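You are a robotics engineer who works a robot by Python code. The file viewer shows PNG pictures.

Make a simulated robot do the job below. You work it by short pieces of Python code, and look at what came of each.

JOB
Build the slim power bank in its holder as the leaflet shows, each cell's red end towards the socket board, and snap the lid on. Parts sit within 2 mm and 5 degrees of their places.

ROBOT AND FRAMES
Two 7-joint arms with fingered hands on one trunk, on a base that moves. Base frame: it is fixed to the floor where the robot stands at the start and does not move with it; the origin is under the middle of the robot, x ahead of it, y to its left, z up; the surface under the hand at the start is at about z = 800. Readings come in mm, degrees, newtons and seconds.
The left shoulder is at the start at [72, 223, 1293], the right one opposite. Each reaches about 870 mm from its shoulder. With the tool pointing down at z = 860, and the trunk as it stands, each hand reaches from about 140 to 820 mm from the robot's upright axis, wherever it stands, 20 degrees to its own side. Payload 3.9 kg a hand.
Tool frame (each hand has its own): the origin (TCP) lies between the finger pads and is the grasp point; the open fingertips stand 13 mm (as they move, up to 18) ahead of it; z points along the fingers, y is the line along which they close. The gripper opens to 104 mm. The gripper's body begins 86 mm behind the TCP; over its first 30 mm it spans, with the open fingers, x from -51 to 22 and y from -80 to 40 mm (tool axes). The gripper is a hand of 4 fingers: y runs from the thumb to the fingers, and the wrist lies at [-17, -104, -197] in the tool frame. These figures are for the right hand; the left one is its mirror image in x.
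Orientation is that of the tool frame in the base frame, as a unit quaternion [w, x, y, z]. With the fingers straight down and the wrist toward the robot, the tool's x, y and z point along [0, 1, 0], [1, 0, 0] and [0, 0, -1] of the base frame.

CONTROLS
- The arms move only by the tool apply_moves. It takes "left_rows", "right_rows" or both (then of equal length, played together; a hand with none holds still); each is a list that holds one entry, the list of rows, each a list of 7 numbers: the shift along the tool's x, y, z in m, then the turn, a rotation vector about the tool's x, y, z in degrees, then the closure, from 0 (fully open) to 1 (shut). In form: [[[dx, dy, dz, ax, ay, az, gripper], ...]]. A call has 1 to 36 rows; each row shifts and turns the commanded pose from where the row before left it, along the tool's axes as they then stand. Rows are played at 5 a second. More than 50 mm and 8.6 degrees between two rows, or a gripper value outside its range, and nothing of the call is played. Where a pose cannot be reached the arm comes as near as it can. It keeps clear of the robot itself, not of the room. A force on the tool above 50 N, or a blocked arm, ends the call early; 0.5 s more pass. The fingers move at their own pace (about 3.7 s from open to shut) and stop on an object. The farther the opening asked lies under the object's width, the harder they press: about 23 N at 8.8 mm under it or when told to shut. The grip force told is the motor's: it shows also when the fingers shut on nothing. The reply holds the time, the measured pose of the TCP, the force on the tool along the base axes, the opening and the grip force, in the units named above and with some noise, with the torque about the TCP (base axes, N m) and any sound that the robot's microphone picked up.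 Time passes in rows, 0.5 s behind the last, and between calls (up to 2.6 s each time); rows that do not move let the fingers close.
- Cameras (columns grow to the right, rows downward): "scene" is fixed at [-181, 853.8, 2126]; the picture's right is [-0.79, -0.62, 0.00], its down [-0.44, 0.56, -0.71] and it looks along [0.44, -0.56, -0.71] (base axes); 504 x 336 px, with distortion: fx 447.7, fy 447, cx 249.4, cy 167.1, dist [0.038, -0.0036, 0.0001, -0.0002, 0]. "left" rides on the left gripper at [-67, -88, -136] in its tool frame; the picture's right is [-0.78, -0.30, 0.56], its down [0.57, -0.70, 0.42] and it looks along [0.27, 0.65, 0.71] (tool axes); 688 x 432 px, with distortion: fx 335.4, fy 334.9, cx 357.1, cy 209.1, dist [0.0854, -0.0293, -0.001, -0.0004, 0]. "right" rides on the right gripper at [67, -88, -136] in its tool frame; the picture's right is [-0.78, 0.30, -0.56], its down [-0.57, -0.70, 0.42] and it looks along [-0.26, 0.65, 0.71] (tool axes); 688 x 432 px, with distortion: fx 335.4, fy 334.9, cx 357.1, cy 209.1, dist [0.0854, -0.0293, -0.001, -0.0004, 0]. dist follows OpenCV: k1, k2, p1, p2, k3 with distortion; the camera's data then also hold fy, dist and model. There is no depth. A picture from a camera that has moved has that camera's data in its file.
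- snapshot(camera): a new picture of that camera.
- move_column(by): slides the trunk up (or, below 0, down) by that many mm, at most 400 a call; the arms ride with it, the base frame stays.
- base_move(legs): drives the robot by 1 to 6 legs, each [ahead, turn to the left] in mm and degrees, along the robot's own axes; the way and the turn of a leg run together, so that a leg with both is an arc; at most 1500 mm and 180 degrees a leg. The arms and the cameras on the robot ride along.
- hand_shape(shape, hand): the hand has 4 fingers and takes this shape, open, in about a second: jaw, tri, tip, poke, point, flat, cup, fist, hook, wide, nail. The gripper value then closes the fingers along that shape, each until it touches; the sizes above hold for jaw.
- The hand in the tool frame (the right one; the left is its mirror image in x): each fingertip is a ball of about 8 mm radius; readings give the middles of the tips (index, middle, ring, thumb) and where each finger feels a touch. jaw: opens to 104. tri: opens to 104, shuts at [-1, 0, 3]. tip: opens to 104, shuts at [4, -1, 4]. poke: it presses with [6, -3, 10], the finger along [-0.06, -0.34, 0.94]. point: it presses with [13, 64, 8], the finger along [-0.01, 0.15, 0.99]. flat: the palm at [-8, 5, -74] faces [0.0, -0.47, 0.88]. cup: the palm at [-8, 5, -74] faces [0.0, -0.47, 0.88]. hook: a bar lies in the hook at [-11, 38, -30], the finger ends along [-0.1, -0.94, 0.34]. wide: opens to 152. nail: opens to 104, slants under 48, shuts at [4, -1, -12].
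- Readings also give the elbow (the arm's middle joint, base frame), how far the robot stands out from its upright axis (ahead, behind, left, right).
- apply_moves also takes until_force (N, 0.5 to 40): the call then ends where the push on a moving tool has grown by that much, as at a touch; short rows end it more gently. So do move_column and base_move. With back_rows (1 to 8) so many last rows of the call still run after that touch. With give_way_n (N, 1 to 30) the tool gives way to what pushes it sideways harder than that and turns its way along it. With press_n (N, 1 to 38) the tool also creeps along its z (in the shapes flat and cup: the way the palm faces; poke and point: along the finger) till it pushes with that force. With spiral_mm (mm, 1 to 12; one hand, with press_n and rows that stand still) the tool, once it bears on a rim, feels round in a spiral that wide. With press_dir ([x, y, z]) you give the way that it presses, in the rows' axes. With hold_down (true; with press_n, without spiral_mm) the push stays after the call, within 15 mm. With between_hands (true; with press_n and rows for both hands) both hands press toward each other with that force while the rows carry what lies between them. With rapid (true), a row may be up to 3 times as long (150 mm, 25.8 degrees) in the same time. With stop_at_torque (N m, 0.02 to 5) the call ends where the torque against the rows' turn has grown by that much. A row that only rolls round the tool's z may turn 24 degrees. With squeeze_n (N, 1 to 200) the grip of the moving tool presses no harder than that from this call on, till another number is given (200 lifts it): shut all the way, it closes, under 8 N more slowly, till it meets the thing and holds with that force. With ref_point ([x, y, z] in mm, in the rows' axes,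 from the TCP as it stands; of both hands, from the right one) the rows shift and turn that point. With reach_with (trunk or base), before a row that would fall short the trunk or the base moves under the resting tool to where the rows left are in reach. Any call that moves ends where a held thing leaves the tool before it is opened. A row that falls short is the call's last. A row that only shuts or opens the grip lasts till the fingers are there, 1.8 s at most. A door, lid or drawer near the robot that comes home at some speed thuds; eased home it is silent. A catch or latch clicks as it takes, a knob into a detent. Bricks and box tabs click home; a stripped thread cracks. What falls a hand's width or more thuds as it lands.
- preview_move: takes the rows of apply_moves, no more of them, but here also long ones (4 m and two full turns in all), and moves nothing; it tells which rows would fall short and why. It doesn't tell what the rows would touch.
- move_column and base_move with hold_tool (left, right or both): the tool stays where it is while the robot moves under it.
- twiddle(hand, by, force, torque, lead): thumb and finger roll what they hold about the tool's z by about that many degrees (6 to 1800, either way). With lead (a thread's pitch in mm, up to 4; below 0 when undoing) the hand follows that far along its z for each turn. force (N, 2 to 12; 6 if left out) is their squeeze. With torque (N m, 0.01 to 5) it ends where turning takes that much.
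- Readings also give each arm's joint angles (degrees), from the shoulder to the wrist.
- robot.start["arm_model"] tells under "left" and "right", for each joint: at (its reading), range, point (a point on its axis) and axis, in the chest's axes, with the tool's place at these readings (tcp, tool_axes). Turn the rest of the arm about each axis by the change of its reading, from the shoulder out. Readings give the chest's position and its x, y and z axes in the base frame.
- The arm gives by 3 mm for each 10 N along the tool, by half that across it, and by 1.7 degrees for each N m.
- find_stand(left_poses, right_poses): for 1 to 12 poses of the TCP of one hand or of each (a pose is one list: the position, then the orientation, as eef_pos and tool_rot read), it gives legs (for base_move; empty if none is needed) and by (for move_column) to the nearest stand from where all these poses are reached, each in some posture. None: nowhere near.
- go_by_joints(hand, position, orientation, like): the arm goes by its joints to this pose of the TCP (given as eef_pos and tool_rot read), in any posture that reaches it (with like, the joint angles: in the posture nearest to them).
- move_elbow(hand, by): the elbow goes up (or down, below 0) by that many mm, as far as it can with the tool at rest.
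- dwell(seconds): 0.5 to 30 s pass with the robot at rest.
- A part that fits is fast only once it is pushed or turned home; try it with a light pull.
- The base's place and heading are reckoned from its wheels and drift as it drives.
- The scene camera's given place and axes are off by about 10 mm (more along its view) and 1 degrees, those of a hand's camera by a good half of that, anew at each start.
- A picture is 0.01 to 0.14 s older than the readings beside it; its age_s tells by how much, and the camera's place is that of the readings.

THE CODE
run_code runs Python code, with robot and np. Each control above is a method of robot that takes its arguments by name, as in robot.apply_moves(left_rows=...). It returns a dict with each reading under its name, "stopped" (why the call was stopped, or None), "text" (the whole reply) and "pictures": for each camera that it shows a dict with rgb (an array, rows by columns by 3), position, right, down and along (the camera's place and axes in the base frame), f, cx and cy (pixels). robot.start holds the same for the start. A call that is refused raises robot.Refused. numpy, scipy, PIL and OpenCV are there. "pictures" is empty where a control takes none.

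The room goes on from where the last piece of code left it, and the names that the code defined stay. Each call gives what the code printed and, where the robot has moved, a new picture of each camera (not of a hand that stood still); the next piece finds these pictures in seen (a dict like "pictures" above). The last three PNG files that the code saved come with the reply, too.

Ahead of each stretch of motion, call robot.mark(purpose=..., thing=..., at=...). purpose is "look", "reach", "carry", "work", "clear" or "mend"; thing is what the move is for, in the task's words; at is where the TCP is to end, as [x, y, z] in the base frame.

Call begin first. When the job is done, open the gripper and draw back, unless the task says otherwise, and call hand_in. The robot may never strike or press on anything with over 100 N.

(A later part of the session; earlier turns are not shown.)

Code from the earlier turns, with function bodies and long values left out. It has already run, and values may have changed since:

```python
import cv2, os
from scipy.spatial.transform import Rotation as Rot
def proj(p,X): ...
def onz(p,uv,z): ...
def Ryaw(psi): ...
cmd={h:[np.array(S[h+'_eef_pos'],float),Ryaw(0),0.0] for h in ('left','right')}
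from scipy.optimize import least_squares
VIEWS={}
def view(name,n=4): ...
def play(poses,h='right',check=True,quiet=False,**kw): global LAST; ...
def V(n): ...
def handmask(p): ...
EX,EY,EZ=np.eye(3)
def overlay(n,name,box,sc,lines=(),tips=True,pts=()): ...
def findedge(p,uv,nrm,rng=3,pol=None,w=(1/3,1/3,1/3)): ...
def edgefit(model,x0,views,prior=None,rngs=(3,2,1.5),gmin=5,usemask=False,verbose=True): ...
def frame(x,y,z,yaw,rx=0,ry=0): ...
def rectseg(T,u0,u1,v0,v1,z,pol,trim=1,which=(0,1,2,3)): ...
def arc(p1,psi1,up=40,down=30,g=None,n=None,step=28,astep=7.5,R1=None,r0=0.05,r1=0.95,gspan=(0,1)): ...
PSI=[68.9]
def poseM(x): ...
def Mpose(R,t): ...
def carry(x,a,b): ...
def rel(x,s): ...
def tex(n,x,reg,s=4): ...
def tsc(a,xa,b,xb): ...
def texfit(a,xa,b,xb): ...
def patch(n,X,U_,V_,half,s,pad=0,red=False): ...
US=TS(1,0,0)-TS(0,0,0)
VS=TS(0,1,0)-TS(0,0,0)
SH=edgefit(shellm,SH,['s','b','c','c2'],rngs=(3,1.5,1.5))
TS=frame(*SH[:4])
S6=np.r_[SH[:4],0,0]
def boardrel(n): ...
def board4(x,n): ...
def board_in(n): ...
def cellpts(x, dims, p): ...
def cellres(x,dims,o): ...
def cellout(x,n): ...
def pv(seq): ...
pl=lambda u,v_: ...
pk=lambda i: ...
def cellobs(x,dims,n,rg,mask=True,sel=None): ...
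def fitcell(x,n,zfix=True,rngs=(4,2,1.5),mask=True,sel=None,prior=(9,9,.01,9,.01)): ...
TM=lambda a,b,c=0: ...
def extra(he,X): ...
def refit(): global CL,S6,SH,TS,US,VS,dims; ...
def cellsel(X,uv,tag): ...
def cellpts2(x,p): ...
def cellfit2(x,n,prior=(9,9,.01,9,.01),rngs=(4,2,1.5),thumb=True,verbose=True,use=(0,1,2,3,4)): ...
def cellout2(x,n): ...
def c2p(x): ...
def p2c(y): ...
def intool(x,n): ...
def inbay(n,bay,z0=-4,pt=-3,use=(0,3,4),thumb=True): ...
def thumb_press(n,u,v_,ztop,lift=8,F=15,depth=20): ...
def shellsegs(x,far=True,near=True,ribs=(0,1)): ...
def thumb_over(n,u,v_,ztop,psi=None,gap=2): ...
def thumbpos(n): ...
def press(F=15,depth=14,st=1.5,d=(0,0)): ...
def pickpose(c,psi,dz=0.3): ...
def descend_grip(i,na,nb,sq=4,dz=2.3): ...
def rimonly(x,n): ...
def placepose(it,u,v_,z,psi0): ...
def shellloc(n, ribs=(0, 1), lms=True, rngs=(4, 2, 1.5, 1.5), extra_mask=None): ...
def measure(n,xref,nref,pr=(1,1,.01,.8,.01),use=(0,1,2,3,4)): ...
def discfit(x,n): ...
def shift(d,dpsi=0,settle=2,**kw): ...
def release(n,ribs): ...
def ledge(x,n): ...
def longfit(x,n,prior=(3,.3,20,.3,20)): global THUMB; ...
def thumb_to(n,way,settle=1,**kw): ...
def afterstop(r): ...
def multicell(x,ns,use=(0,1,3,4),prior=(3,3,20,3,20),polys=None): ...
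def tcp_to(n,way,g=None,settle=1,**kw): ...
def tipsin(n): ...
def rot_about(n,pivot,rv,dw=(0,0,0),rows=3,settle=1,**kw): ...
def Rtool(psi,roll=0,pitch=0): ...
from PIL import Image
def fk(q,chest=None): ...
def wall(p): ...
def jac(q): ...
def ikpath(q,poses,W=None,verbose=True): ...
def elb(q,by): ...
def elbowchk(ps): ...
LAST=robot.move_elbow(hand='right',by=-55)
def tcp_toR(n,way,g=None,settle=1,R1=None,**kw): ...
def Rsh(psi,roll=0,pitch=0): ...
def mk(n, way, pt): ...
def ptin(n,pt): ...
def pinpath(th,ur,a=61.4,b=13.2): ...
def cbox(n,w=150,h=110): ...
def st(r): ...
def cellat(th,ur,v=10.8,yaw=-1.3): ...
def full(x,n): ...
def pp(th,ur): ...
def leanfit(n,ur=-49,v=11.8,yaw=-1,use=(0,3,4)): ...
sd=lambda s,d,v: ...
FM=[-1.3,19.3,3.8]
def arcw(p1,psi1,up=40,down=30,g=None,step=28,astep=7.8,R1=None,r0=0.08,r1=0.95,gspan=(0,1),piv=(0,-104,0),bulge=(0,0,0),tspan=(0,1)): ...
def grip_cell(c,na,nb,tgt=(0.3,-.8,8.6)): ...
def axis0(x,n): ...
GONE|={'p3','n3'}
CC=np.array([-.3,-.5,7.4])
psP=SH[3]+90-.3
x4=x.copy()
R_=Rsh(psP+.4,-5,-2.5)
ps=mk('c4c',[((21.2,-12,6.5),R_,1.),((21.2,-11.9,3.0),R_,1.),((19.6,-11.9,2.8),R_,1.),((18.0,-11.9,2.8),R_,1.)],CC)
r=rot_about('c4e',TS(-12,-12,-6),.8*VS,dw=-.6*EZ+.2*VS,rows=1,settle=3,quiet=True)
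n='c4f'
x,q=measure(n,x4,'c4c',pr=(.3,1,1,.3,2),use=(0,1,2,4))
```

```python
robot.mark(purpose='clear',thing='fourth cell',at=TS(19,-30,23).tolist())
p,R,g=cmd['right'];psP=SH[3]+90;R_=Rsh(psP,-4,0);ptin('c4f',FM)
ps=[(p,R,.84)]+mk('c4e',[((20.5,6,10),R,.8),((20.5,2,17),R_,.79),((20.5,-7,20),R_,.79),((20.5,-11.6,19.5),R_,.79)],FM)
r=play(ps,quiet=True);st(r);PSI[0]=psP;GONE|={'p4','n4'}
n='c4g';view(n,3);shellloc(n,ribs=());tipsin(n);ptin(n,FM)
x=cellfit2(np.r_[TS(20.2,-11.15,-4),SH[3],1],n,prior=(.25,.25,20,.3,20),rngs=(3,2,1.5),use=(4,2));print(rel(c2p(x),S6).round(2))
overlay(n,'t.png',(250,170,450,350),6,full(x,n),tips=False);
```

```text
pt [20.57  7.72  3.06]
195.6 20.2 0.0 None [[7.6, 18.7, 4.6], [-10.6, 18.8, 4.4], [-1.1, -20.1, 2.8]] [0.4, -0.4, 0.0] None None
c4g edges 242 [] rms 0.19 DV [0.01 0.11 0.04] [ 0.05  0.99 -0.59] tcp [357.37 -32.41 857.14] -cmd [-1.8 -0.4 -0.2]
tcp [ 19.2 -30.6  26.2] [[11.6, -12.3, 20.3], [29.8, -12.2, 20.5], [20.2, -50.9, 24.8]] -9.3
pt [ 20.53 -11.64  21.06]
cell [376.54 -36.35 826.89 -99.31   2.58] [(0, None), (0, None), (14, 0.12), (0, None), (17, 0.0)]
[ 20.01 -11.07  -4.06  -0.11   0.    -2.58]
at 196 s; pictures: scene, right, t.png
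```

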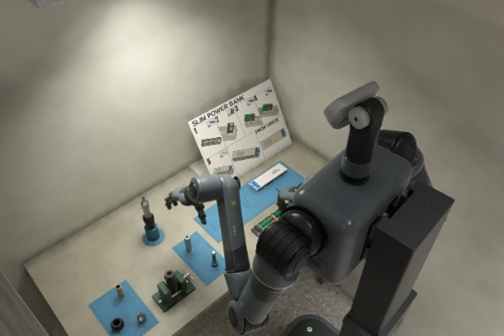

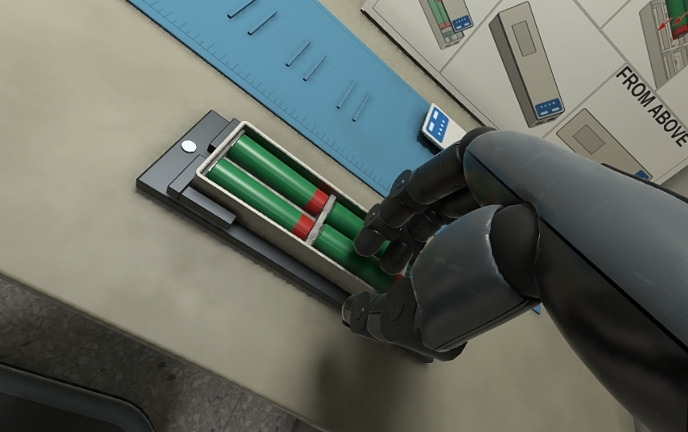

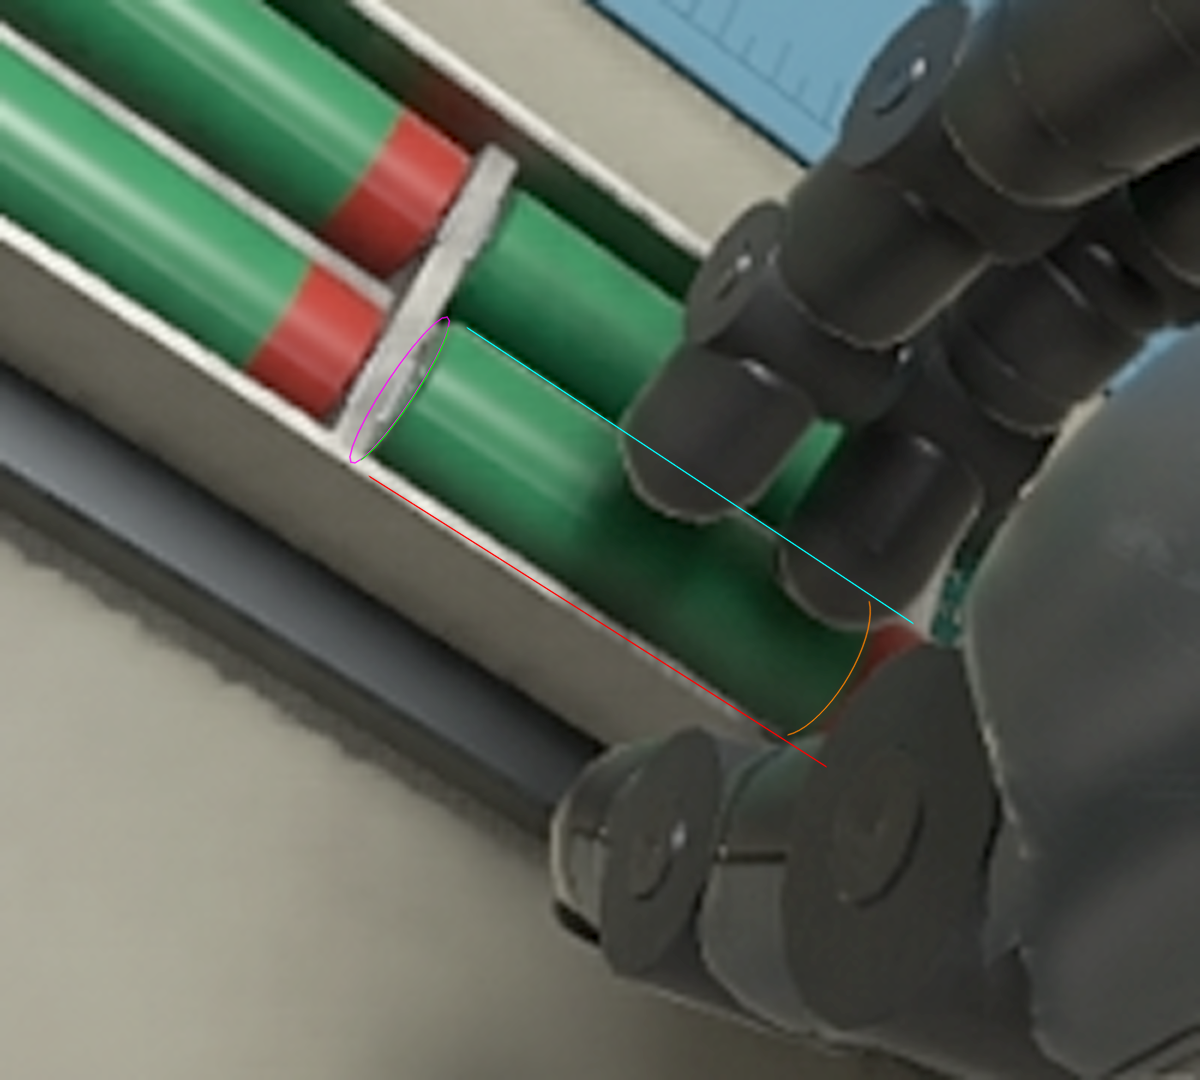

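```python
robot.mark(purpose='work',thing='fourth cell (press home)',at=TS(21,-30,13).tolist())
r=press(F=20,depth=24,st=2,d=(2,.5))
n='c4h';view(n,3);shellloc(n,ribs=());tipsin(n);ptin(n,FM)
x=cellfit2(np.r_[TS(20.2,-11.15,-10.3),SH[3],0],n,prior=(.25,.25,20,.3,20),rngs=(3,2,1.5),use=(4,2));print(rel(c2p(x),S6).round(2))
overlay(n,'t.png',(250,170,450,350),6,full(x,n),tips=False);
```

```text
t: 198.8
right_eef_pos: [362.6, -33.2, 843.2]
right_tool_rot: [-0.019, 0.763, 0.646, -0.011]
right_wrist_force: [-0.8, 0.1, 2.9]
right_ft_torque: [-0.09, -0.05, -0.04]
right_width: 19.5
right_gripper_force: 0.0
right_shape: tri
right_fingertips: [[9.1, 24.0, 5.8], [-10.6, 18.8, 4.4], [-29.8, -6.7, -53.7], [-1.1, -20.1, 2.8]]
right_touch: [-, [-12.3, 17.2, 13.6], -, -]
right_joint angles: [-30.4, 24.9, -38.7, 128.3, -24.0, -64.2, 48.0]
right_elbow: [-50.9, -171.8, 1051.9]
right joints allow a turn about the tool's z of: [50.0, -320.0]
robot x, y, heading: [34.6, 141.0, -3.9]
chest position: [34.2, 141.5, 1293.3]
heard: snap
stops so far: 1
stopped in row 12 (right hand): the force on the tool changed by as much as was asked; the commanded pose now lies on the row's line, as far along as the tool got
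c4h edges 230 [] rms 0.18 DV [ 0.01 -0.03 -0.06] [-0.16 -0.35  0.29] tcp [361.75 -35.25 842.58] -cmd [ 2.5 -1.2 -0.6]
tcp [ 21.3 -25.8  11.6] [[12.3, -2.1, 4.9], [32.0, -7.3, 6.4], [22.3, -46.1, 9.7]] -9.5
pt [22.68 -6.73  7.02]
cell [376.67 -36.11 820.51 -99.45   1.29] [(0, None), (0, None), (17, 0.37), (0, None), (23, 0.0)]
[ 19.75 -10.98 -10.45  -0.26  -0.    -1.29]
at 199 s; pictures: scene, right, t.png
```

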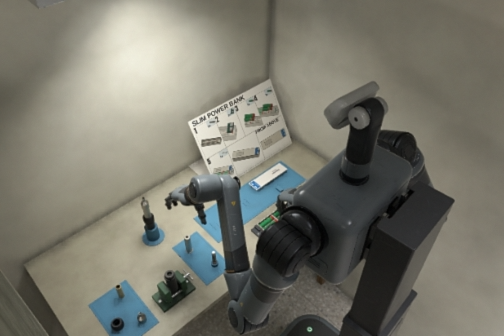

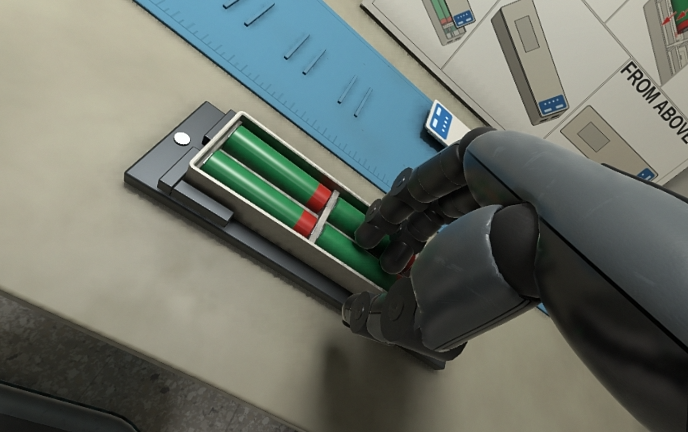

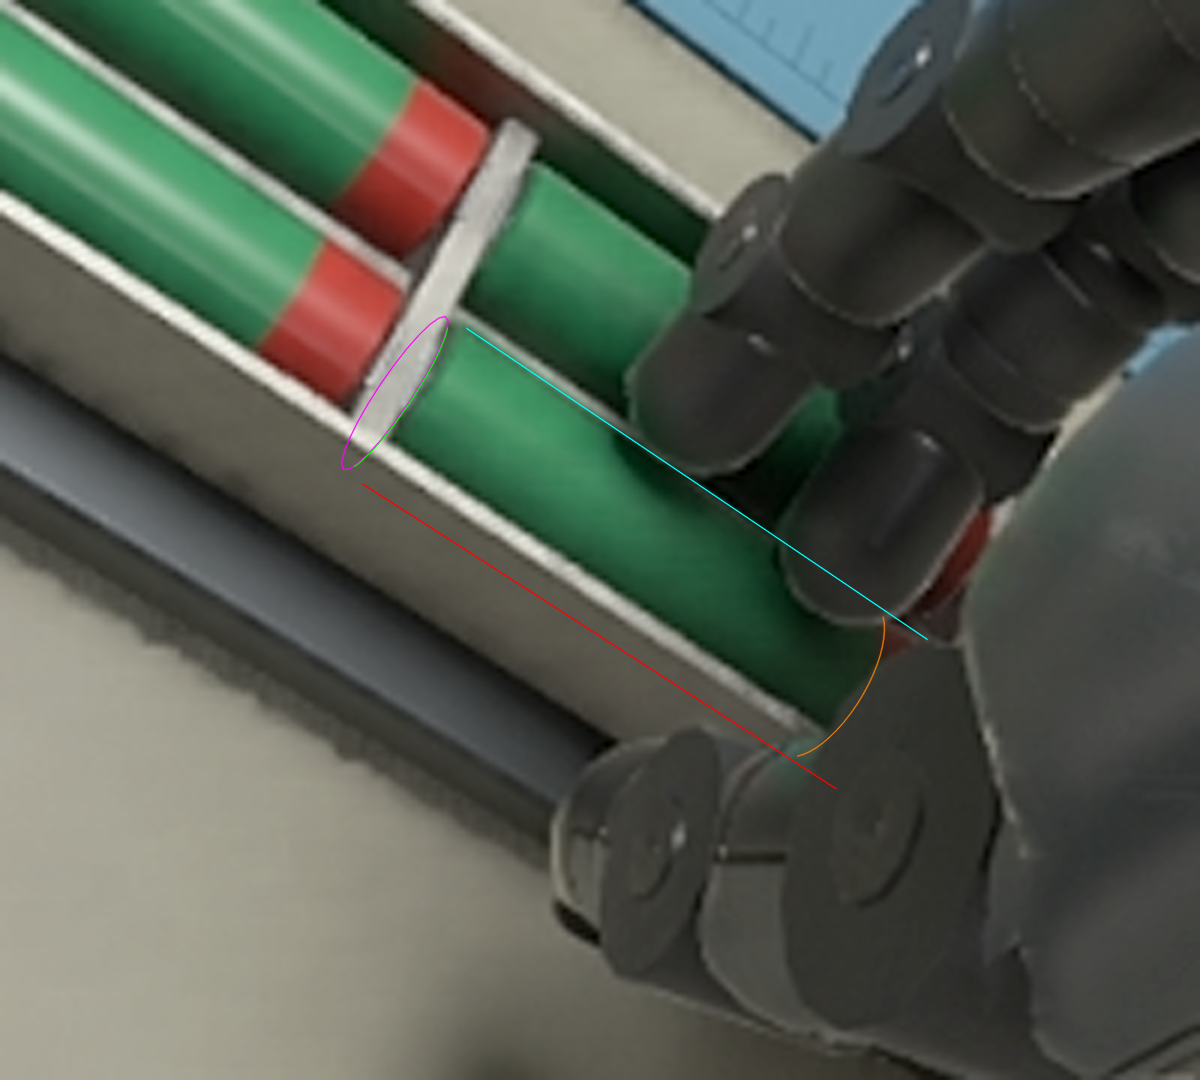

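```python
def crop(n,box,sc):
    im=VIEWS[n]['rgb'][box[1]:box[3],box[0]:box[2]];return cv2.resize(np.ascontiguousarray(im),None,fx=sc,fy=sc,interpolation=cv2.INTER_CUBIC)
a=np.hstack([crop('c3l',(345,155,405,215),10),crop('c3g',(335,165,395,225),10),crop('c4h',(410,92,470,152),10)])
Image.fromarray(a).save('t1.png')
Image.fromarray(np.vstack([np.hstack([VIEWS[n]['rgb'] for n in ns]) for ns in (('b','c'),('e','c2a'),('c2c','s'))])).save('t2.png')
Image.fromarray(np.vstack([crop('c3d',(320,0,688,190),4),crop('c4e',(320,0,688,190),4)])).save('t3.png')
```

```text
at 199 s; pictures: t1.png, t2.png, t3.png
```

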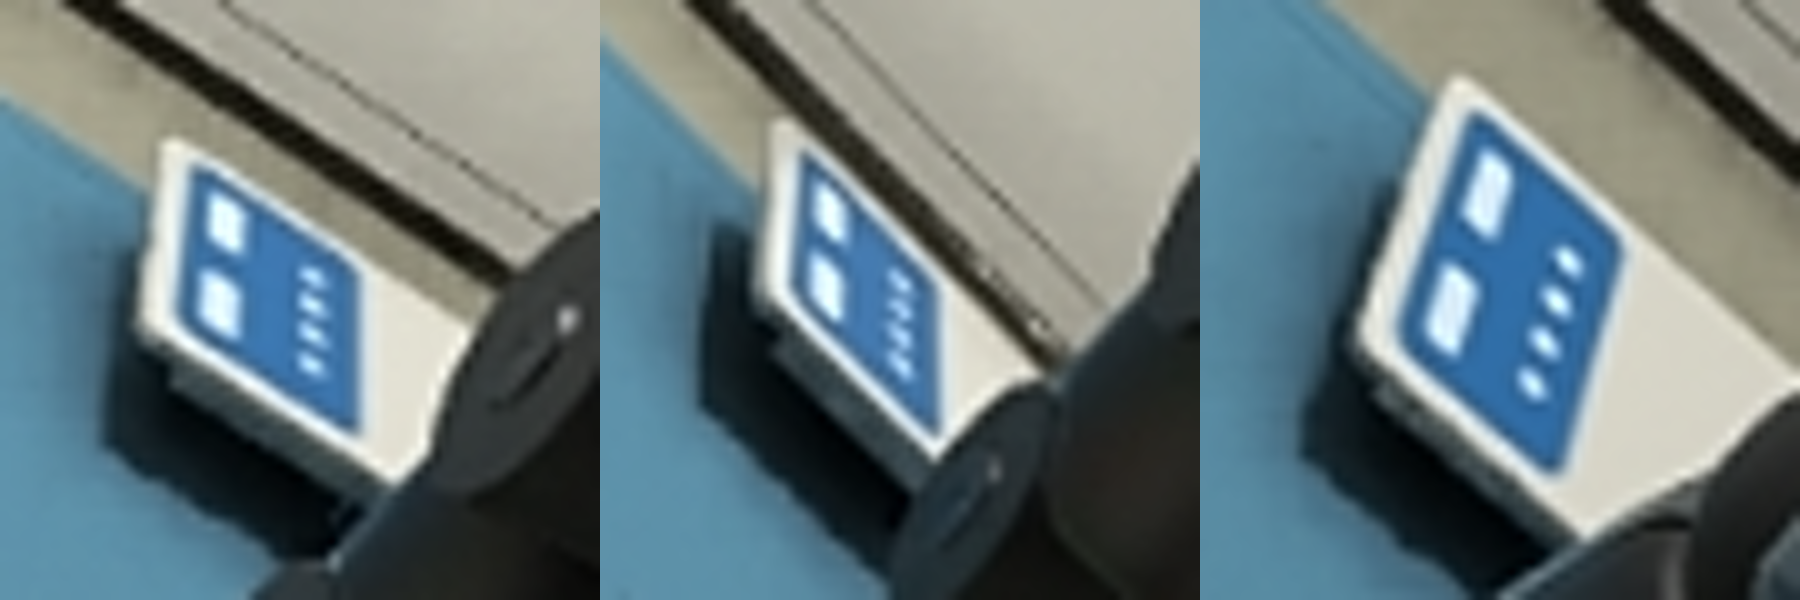

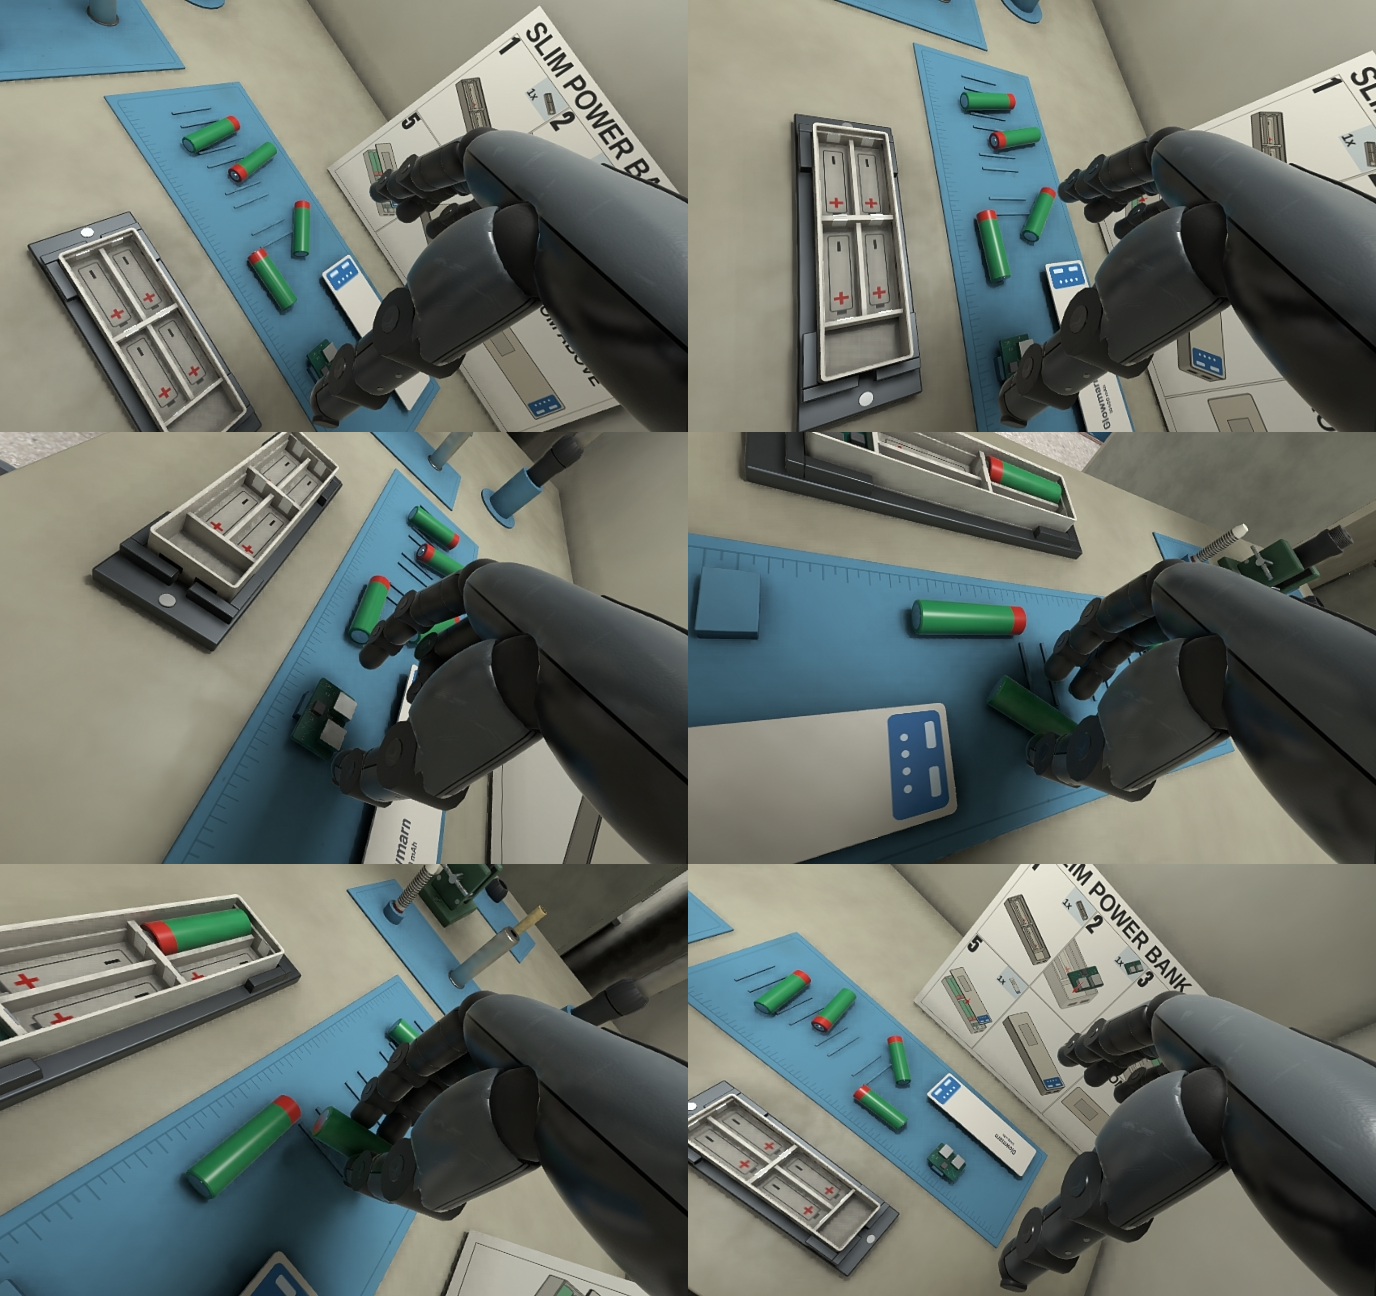

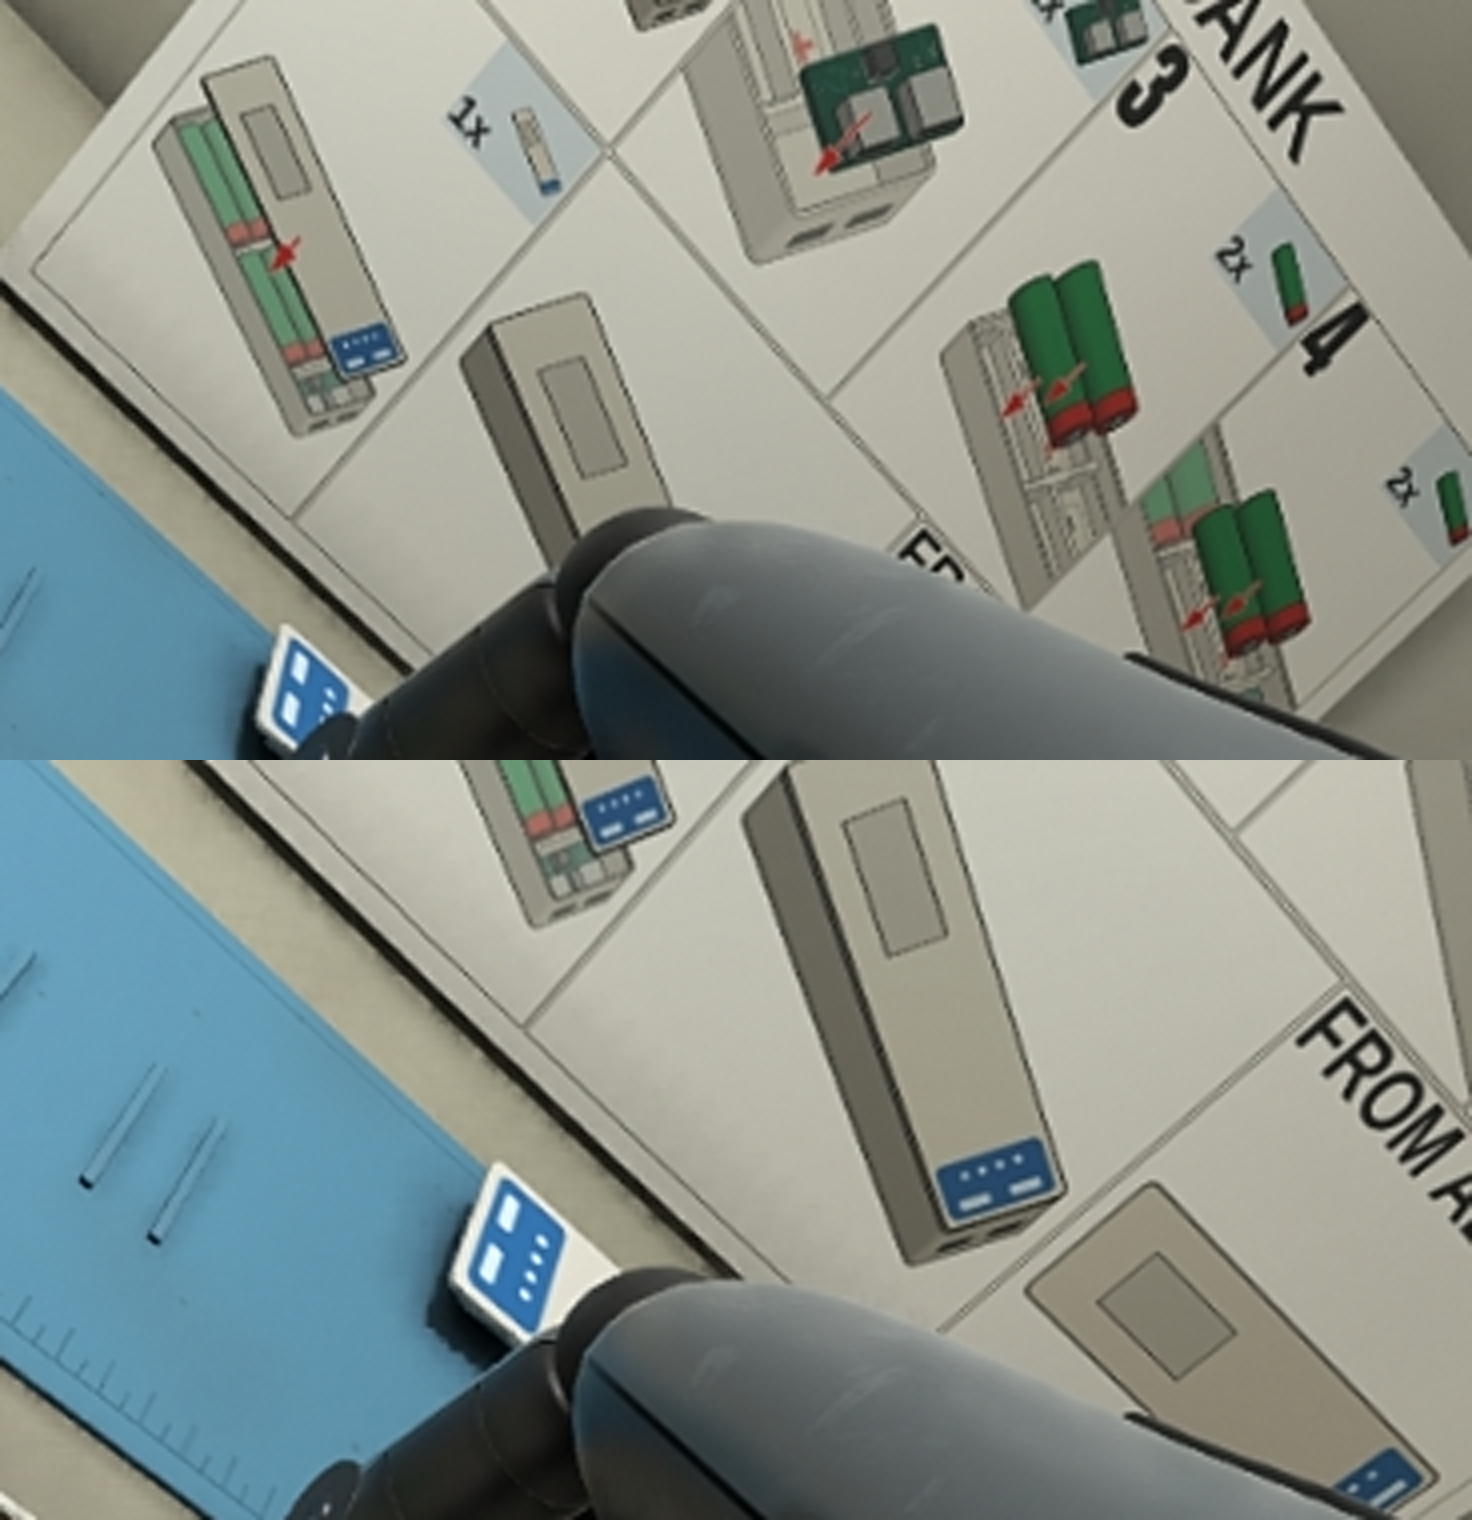

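```python
for n in ('j','k','l','m','n','o','r','t'):
    r=VIEWS[n]['r'];print(n,r['right_shape'],r['right_width'],r['right_gripper_force'],np.array(r['right_fingertips'])[[0,1,3]].tolist(),r.get('right_touch'))
def lidmodel(x,n=None):
    T=frame(x[0],x[1],x[2],x[3],0,0);return rectseg(T,-x[4],x[4],-x[5],x[5],0,1,4)
for n,uv in (('s',(261,208)),('s',(239,229)),('s',(348,294)),('s',(335,315)),('c3a',(279,341)),('c2a',(261,267)),('c2a',(271,381))): print(n,np.round(onz(V(n),uv,815.5),1))
```

```text
j tip 18.8 0.0 [[7.7, 15.7, 4.3], [-11.2, -3.3, -45.8], [0.0, -18.5, 3.2]] None
k tri 93.7 0.1 [[13.3, 54.5, 4.0], [-11.4, 57.5, 4.2], [-0.2, -56.5, 1.6]] None
l tri 54.4 0.1 [[10.6, 35.3, 4.6], [-11.5, 34.6, 4.1], [0.7, -36.2, 2.6]] None
m tri 54.4 0.2 [[10.6, 35.3, 4.6], [-11.5, 34.6, 4.1], [0.7, -36.2, 2.6]] None
n tri 40.5 3.7 [[9.6, 26.4, 3.2], [-11.3, 26.1, 4.3], [0.9, -29.8, 2.9]] [[8.7, 19.9, 3.9], [-11.3, 20.2, 3.8], None, [0.5, -23.2, 2.8]]
o tri 40.0 2.5 [[9.6, 26.4, 3.2], [-11.3, 26.1, 4.3], [0.9, -29.8, 2.9]] [[9.0, 20.2, 4.2], [-11.0, 19.5, 3.6], None, [0.4, -22.9, 3.1]]
r tri 49.7 0.0 [[9.8, 32.2, 3.9], [-10.6, 33.3, 4.3], [-0.8, -33.1, 2.9]] None
t tri 48.4 0.0 [[9.8, 32.2, 3.9], [-10.6, 33.3, 4.3], [0.8, -31.5, 3.2]] None
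s [587.1 -84.6 815.5]
s [541.4 -77.4 815.5]
s [ 548.9 -258.3  815.5]
s [ 510.9 -251.   815.5]
c3a [539.  -77.1 815.5]
c2a [539.  -74.4 815.5]
c2a [588.  -84.3 815.5]
at 199 s; pictures: none, as the robot has not moved
```

```python
LD=np.array([546,-165.5,815.5,78.5,86.3,24.15])
LD=edgefit(lidmodel,LD,['c2a','c2b','c3a','c3b','c3c'],prior=[5,5,3,3,.01,.5],rngs=(5,3,2,1.5),usemask=True);print(LD.round(2))
LD=edgefit(lidmodel,LD,['c2a','c2b','c3a','c3b','c3c','s','b','c','e'],prior=[5,5,3,3,.01,.5],rngs=(2,1.5),usemask=True);print(LD.round(2))
LL=lambda x:[[s[0],s[1]] for s in lidmodel(x)]
a=overlay('c3b',None,(0,190,300,432),3,LL(LD),tips=False);b=overlay('s',None,(230,200,360,321),6,LL(LD),tips=False)
Image.fromarray(np.hstack([a,b])).save('t.png')
```

```text
n 878 rms 0.23 sd [0.03 0.1  0.27 0.02 0.01 0.04]
[ 549.65 -166.15  815.56   80.8    86.3    23.97]
n 1706 rms 0.19 sd [0.01 0.02 0.03 0.02 0.01 0.01]
[ 549.65 -165.93  815.02   80.83   86.3    24.07]
at 199 s; pictures: t.png
```

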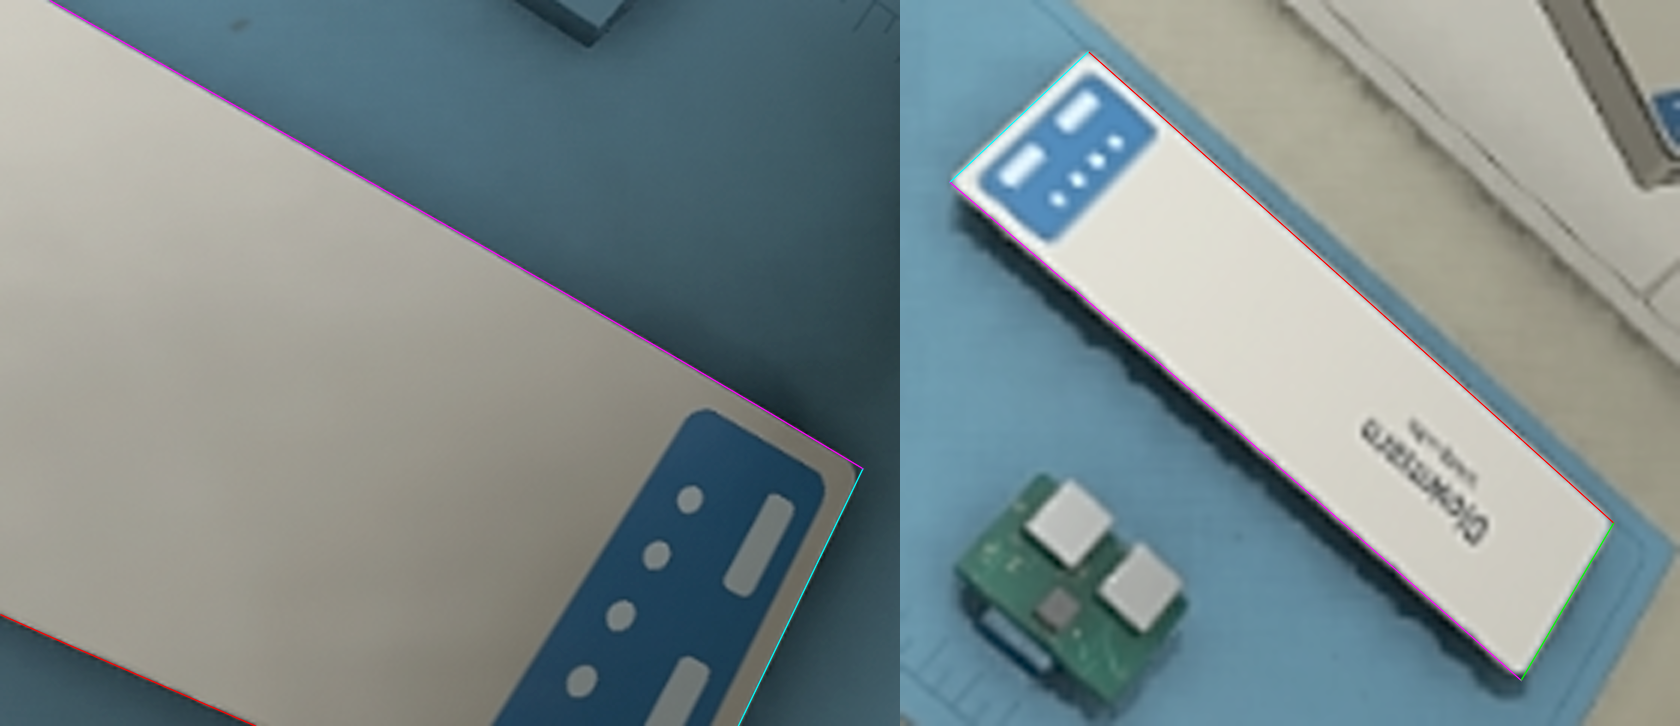

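```python
psL=LD[3]-90;LC=np.array([0,-.7,2.4])  # lid top centre in the tool frame
RL=Ryaw(psL)@Rot.from_euler('x',-1.0,degrees=True).as_matrix()
print((RL@np.array([0,30,4.0]))[2],(RL@np.array([0,-31,2.9]))[2])
PL=np.r_[LD[:2],815.2]-RL@LC
sv=(list(cmd['right']),PSI[0])
psA=arc(PL+[0,0,18],psL,up=45,down=40,g=.44,R1=RL,step=26);print(len(psA))
cmd['right']=[PL,RL,1.];PSI[0]=psL
psE=SH[3]+270;RE=Ryaw(psE)@Rot.from_euler('x',-1.0,degrees=True).as_matrix()
psB=arcw(TS(0,0,16)-RE@LC,psE,up=75,down=30,R1=RE,bulge=(40,50,0),r0=.06,r1=.96,astep=7.8,step=26);print(len(psB))
cmd['right'],PSI[0]=sv
o=ikpath(LAST['right_joint angles'],psA+psB)
```

```text
-3.4758185875070597 -3.4405829155093235
17
31
[360. -35. 848.] -9 [-30.  25. -39. 129. -22. -67.  47.] [ -50. -173. 1051.] wall 156
[363. -36. 853.] -9 [-29.  25. -38. 130. -22. -68.  46.] [ -48. -174. 1050.] wall 156
[368. -40. 858.] -9 [-29.  25. -38. 131. -21. -68.  46.] [ -45. -176. 1049.] wall 155
[377. -46. 863.] -9 [-27.  25. -36. 131. -19. -69.  45.] [ -38. -178. 1047.] wall 153
[389. -55. 867.] -9 [-25.  26. -35. 130. -17. -69.  44.] [ -28. -182. 1044.] wall 151
[405. -66. 870.] -9 [-23.  26. -32. 130. -14. -70.  43.] [ -16. -186. 1040.] wall 149
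[424. -79. 871.] -9 [-20.  26. -30. 128. -10. -70.  41.] [  -1. -191. 1037.] wall 147
[444. -93. 872.] -9 [-17.  27. -28. 126.  -7. -69.  40.] [  15. -197. 1035.] wall 144
[ 465. -107.  871.] -9 [-14.  27. -25. 123.  -4. -68.  39.] [  32. -202. 1033.] wall 142
[ 486. -121.  868.] -9 [-11.  28. -24. 119.  -1. -67.  38.] [  48. -207. 1032.] wall 140
[ 504. -134.  865.] -9 [ -9.  28. -22. 116.   2. -66.  37.] [  62. -211. 1032.] wall 139
[ 520. -145.  860.] -9 [ -6.  28. -21. 113.   3. -64.  36.] [  75. -213. 1033.] wall 138
[ 533. -154.  855.] -9 [ -4.  29. -21. 110.   4. -63.  35.] [  84. -215. 1033.] wall 138
[ 542. -160.  850.] -9 [ -3.  29. -20. 107.   5. -61.  35.] [  91. -216. 1033.] wall 138
[ 547. -164.  844.] -9 [ -3.  28. -20. 105.   5. -60.  35.] [  95. -216. 1033.] wall 139
[ 550. -166.  840.] -9 [ -2.  28. -20. 104.   5. -59.  35.] [  96. -215. 1033.] wall 140
[ 550. -166.  836.] -9 [ -2.  28. -21. 103.   5. -58.  35.] [  96. -214. 1033.] wall 141
[ 550. -166.  823.] -9 [ -2.  28. -21. 101.   4. -56.  35.] [  96. -211. 1031.] wall 144
[ 550. -166.  828.] -9 [ -2.  28. -21. 102.   4. -57.  35.] [  96. -213. 1032.] wall 143
[ 552. -162.  833.] -8 [ -2.  28. -21. 103.   5. -57.  34.] [  98. -214. 1033.] wall 141
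[ 556. -151.  838.] -5 [ -1.  29. -22. 103.   7. -57.  32.] [ 104. -217. 1035.] wall 139
[ 561. -135.  843.] 0 [  1.  30. -24. 104.  10. -57.  29.] [ 112. -221. 1037.] wall 137
[ 567. -112.  848.] 6 [  3.  31. -26. 104.  15. -57.  24.] [ 124. -226. 1041.] wall 134
[572. -87. 852.] 14 [  6.  32. -28. 104.  20. -56.  19.] [ 137. -231. 1046.] wall 132
[575. -63. 856.] 22 [  9.  33. -31. 104.  25. -56.  13.] [ 150. -235. 1051.] wall 130
[575. -41. 860.] 29 [ 11.  34. -33. 104.  31. -55.   7.] [ 164. -238. 1056.] wall 129
[573. -20. 863.] 37 [ 14.  35. -35. 104.  37. -55.   0.] [ 176. -241. 1062.] wall 128
[569.  -1. 866.] 44 [ 17.  36. -37. 104.  43. -56.  -6.] [ 188. -243. 1068.] wall 128
[563.  16. 868.] 52 [ 19.  37. -39. 104.  48. -56. -13.] [ 199. -244. 1073.] wall 129
[555.  31. 870.] 59 [ 21.  37. -41. 103.  54. -57. -20.] [ 209. -244. 1079.] wall 131
[546.  44. 872.] 67 [ 23.  37. -42. 103.  60. -59. -27.] [ 218. -244. 1083.] wall 133
[536.  54. 873.] 75 [ 25.  37. -43. 103.  65. -61. -34.] [ 226. -243. 1087.] wall 135
[525.  62. 873.] 82 [ 27.  37. -44. 102.  69. -64. -41.] [ 233. -242. 1091.] wall 137
[512.  67. 873.] 90 [ 28.  37. -45. 102.  73. -66. -48.] [ 239. -241. 1094.] wall 139
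[499.  70. 873.] 97 [ 29.  37. -46. 102.  77. -70. -54.] [ 244. -240. 1097.] wall 141
[486.  70. 872.] 105 [ 30.  37. -47. 102.  80. -73. -60.] [ 249. -239. 1100.] wall 142
[473.  68. 871.] 113 [ 31.  37. -48. 102.  83. -76. -66.] [ 252. -240. 1102.] wall 143
[460.  63. 870.] 120 [ 32.  38. -49. 102.  85. -80. -72.] [ 255. -240. 1105.] wall 142
[447.  56. 868.] 128 [ 33.  38. -50. 102.  87. -83. -78.] [ 257. -242. 1108.] wall 141
[435.  47. 867.] 135 [ 33.  39. -51. 102.  88. -87. -84.] [ 258. -244. 1111.] wall 139
[424.  36. 865.] 143 [ 34.  40. -53. 103.  89. -90. -89.] [ 259. -247. 1114.] wall 137
[413.  23. 863.] 151 [ 34.  41. -54. 104.  89. -93. -95.] [ 260. -251. 1118.] wall 133
[404.   9. 860.] 158 [  35.   42.  -56.  105.   89.  -96. -101.] [ 259. -255. 1122.] wall 129
[397.  -3. 858.] 164 [  35.   43.  -57.  106.   89.  -98. -106.] [ 259. -259. 1125.] wall 125
[393. -12. 856.] 168 [  35.   44.  -58.  106.   88.  -99. -109.] [ 258. -261. 1127.] wall 122
[391. -17. 854.] 170 [  35.   44.  -59.  106.   88. -100. -111.] [ 258. -263. 1128.] wall 121
[390. -18. 851.] 171 [  35.   44.  -59.  106.   88. -100. -111.] [ 257. -263. 1128.] wall 121
[390. -18. 849.] 171 [  35.   44.  -59.  106.   87. -100. -112.] [ 257. -262. 1127.] wall 121
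at 199 s; pictures: none, as the robot has not moved
```

```python
robot.mark(purpose='reach',thing='lid',at=PL.tolist())
r=play(psA[:8],quiet=True);st(r)
n='L0';view(n,4);shellloc(n,ribs=())
ls=[]
for u_ in (-49.5,20.1):
    for v_ in (-11.15,11.15):
        y=cellfit2(np.r_[TS(u_,v_,-10.6),SH[3],0],n,prior=(.02,1,3,.01,5),rngs=(2,1.5),use=(3,4),thumb=False);print('   ',rel(c2p(y),S6).round(2));o_=cellout2(y,n);ls+=[o_[1],o_[4]]
overlay(n,'t.png',(40,130,340,400),4,ls,tips=False);
```

```text
201.1 37.1 0.1 None [[9.0, 27.3, 3.5], [-10.9, 27.2, 3.5], [0.6, -28.5, 3.2]] [0.6, 0.2, 0.7] None None
L0 edges 264 [] rms 0.19 DV [ 0.   -0.04 -0.04] [ 0.41 -0.59 -0.03] tcp [444.92 -94.13 870.96] -cmd [ 0.6 -1.4 -0.7]
cell [387.57  32.42 825.53 -99.19  -1.11] [(0, None), (0, None), (0, None), (20, 0.04), (28, 0.01)]
    [-49.64 -11.17  -5.42  -0.     0.     1.11]
cell [409.58  29.62 821.66 -99.19  -3.31] [(0, None), (0, None), (0, None), (20, -0.01), (38, 0.0)]
    [-50.39  11.01  -9.29  -0.     0.     3.31]
cell [376.45 -34.25 827.9  -99.19  -0.29] [(0, None), (0, None), (0, None), (12, -0.08), (40, 0.05)]
    [ 17.95 -11.49  -3.05   0.    -0.     0.29]
cell [398.46 -39.63 821.48 -99.19   1.68] [(0, None), (0, None), (0, None), (20, -0.01), (39, 0.04)]
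    [19.75 11.09 -9.48  0.    0.   -1.68]
at 201 s; pictures: scene, right, t.png
```

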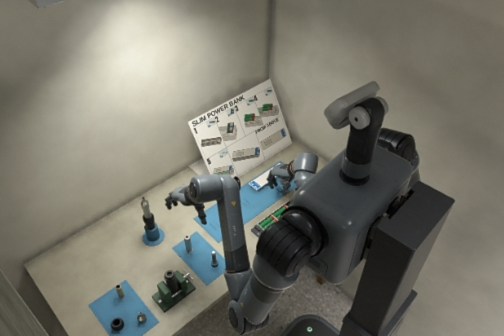

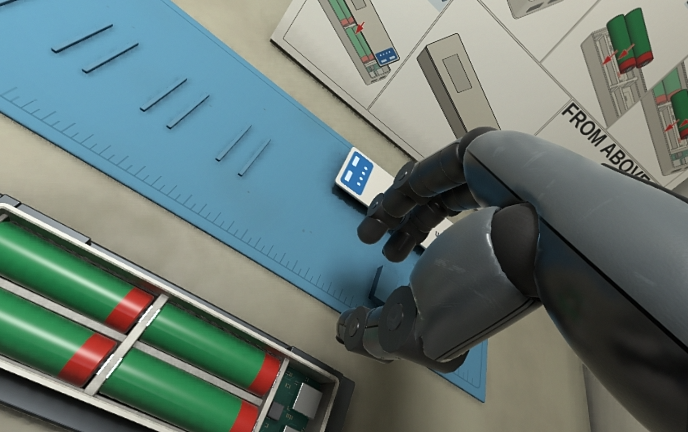

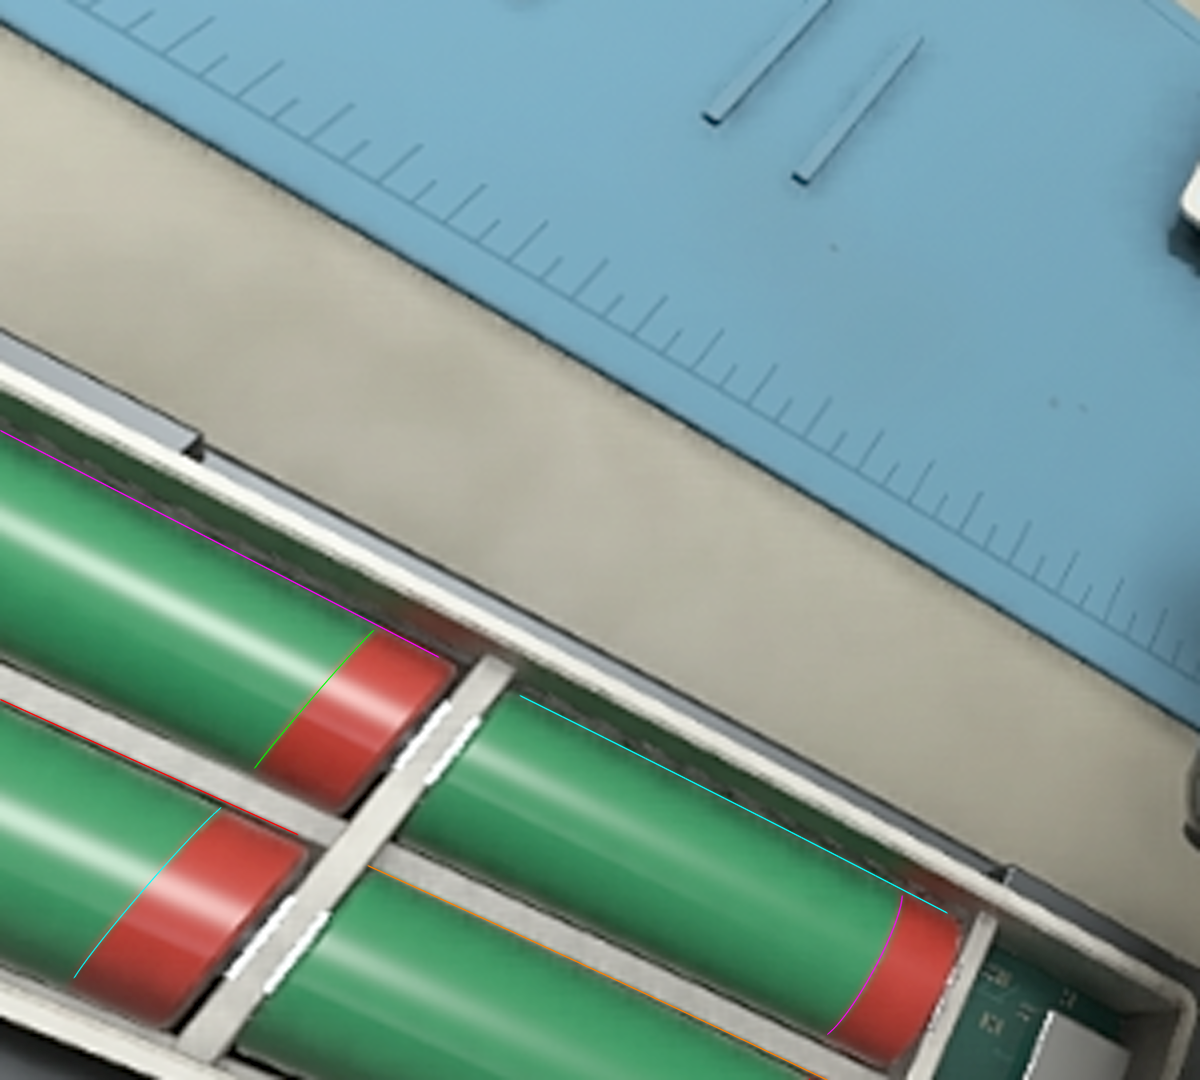

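```python
def mcell(x,ns,prior=(3,3,20,3,20)):
    x=np.array(x,float);x0=x.copy();M={n:handmask(VIEWS[n]) for n,_ in ns}
    for rg in (2,1.5,1.2):
        D=[]
        for n,use in ns:
            p=V(n);pg={'rgb':255*(p['rgb']/255.)**.6};X,Tn,tag=cellpts2(x,p);uv=proj(p,X);d=proj(p,X+.1*Tn)-uv;d/=np.linalg.norm(d,axis=1)[:,None];N=np.c_[d[:,1],-d[:,0]]
            N*=np.sign(((proj(p,x[:3])-uv)*N).sum(1))[:,None]
            e,g=findedge(p,uv,N,rg,1,w=(-.5,.8,-.3));e2,g2=findedge(p,uv,N,rg,1,w=(-.5,.5,0));e[tag==3]=e2[tag==3];g[tag==3]=g2[tag==3]
            ok=(g>2.5)&np.isin(tag,use)&(M[n][np.clip(uv[:,1],0,431).astype(int),np.clip(uv[:,0],0,687).astype(int)]==0);D.append((p,e,N,ok))
        def f(y):
            r=np.concatenate([((proj(p,cellpts2(y,p)[0])-e)*N).sum(1)[ok] for p,e,N,ok in D]);return np.r_[r/(1+(r/.4)**2)**.35,(y-x0)/np.array(prior)*.5]
        s=least_squares(f,x);x=s.x
    print([int(d[3].sum()) for d in D],rel(c2p(x),S6).round(2),'rms',s.fun.std().round(2));return x
C=lambda u,v:np.r_[TS(u,v,-10.6),SH[3],0]
ys=[mcell(C(-49.5,-11.15),[('L0',(3,4)),('c4h',(3,4)),('c3l',(3,4)),('h26',(0,3))]),
mcell(C(-49.5,11.15),[('L0',(0,3,4)),('c4h',(3,4)),('c3l',(3,4)),('h26',(0,3))]),
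mcell(C(20.1,11.15),[('L0',(0,3,4)),('c4h',(4,)),('c3n',(4,)),('c4c',(4,))]),
mcell(C(20.1,-11.15),[('L0',(3,4)),('c4h',(4,))])]
ls=[]
for u_,v_ in ((-49.5,-11.15),(-49.5,11.15),(20.1,11.15),(20.1,-11.15)):
    o_=cellout2(C(u_,v_),'L0');ls+=[o_[0],o_[1],o_[4]]
overlay('L0','t.png',(60,270,360,432),5,ls,tips=False);
```

```text
[43, 49, 34, 28] [-50.06 -11.09 -10.85  -0.66   0.     0.16] rms 0.17
[67, 53, 40, 21] [-50.11  11.27 -10.93  -0.63   0.     0.25] rms 0.19
[73, 9, 5, 10] [ 20.34  11.51 -11.73   0.64   0.     2.12] rms 0.17
[46, 7] [ 20.27 -10.86 -11.43  -0.51   0.     0.6 ] rms 0.11
at 201 s; pictures: t.png
```

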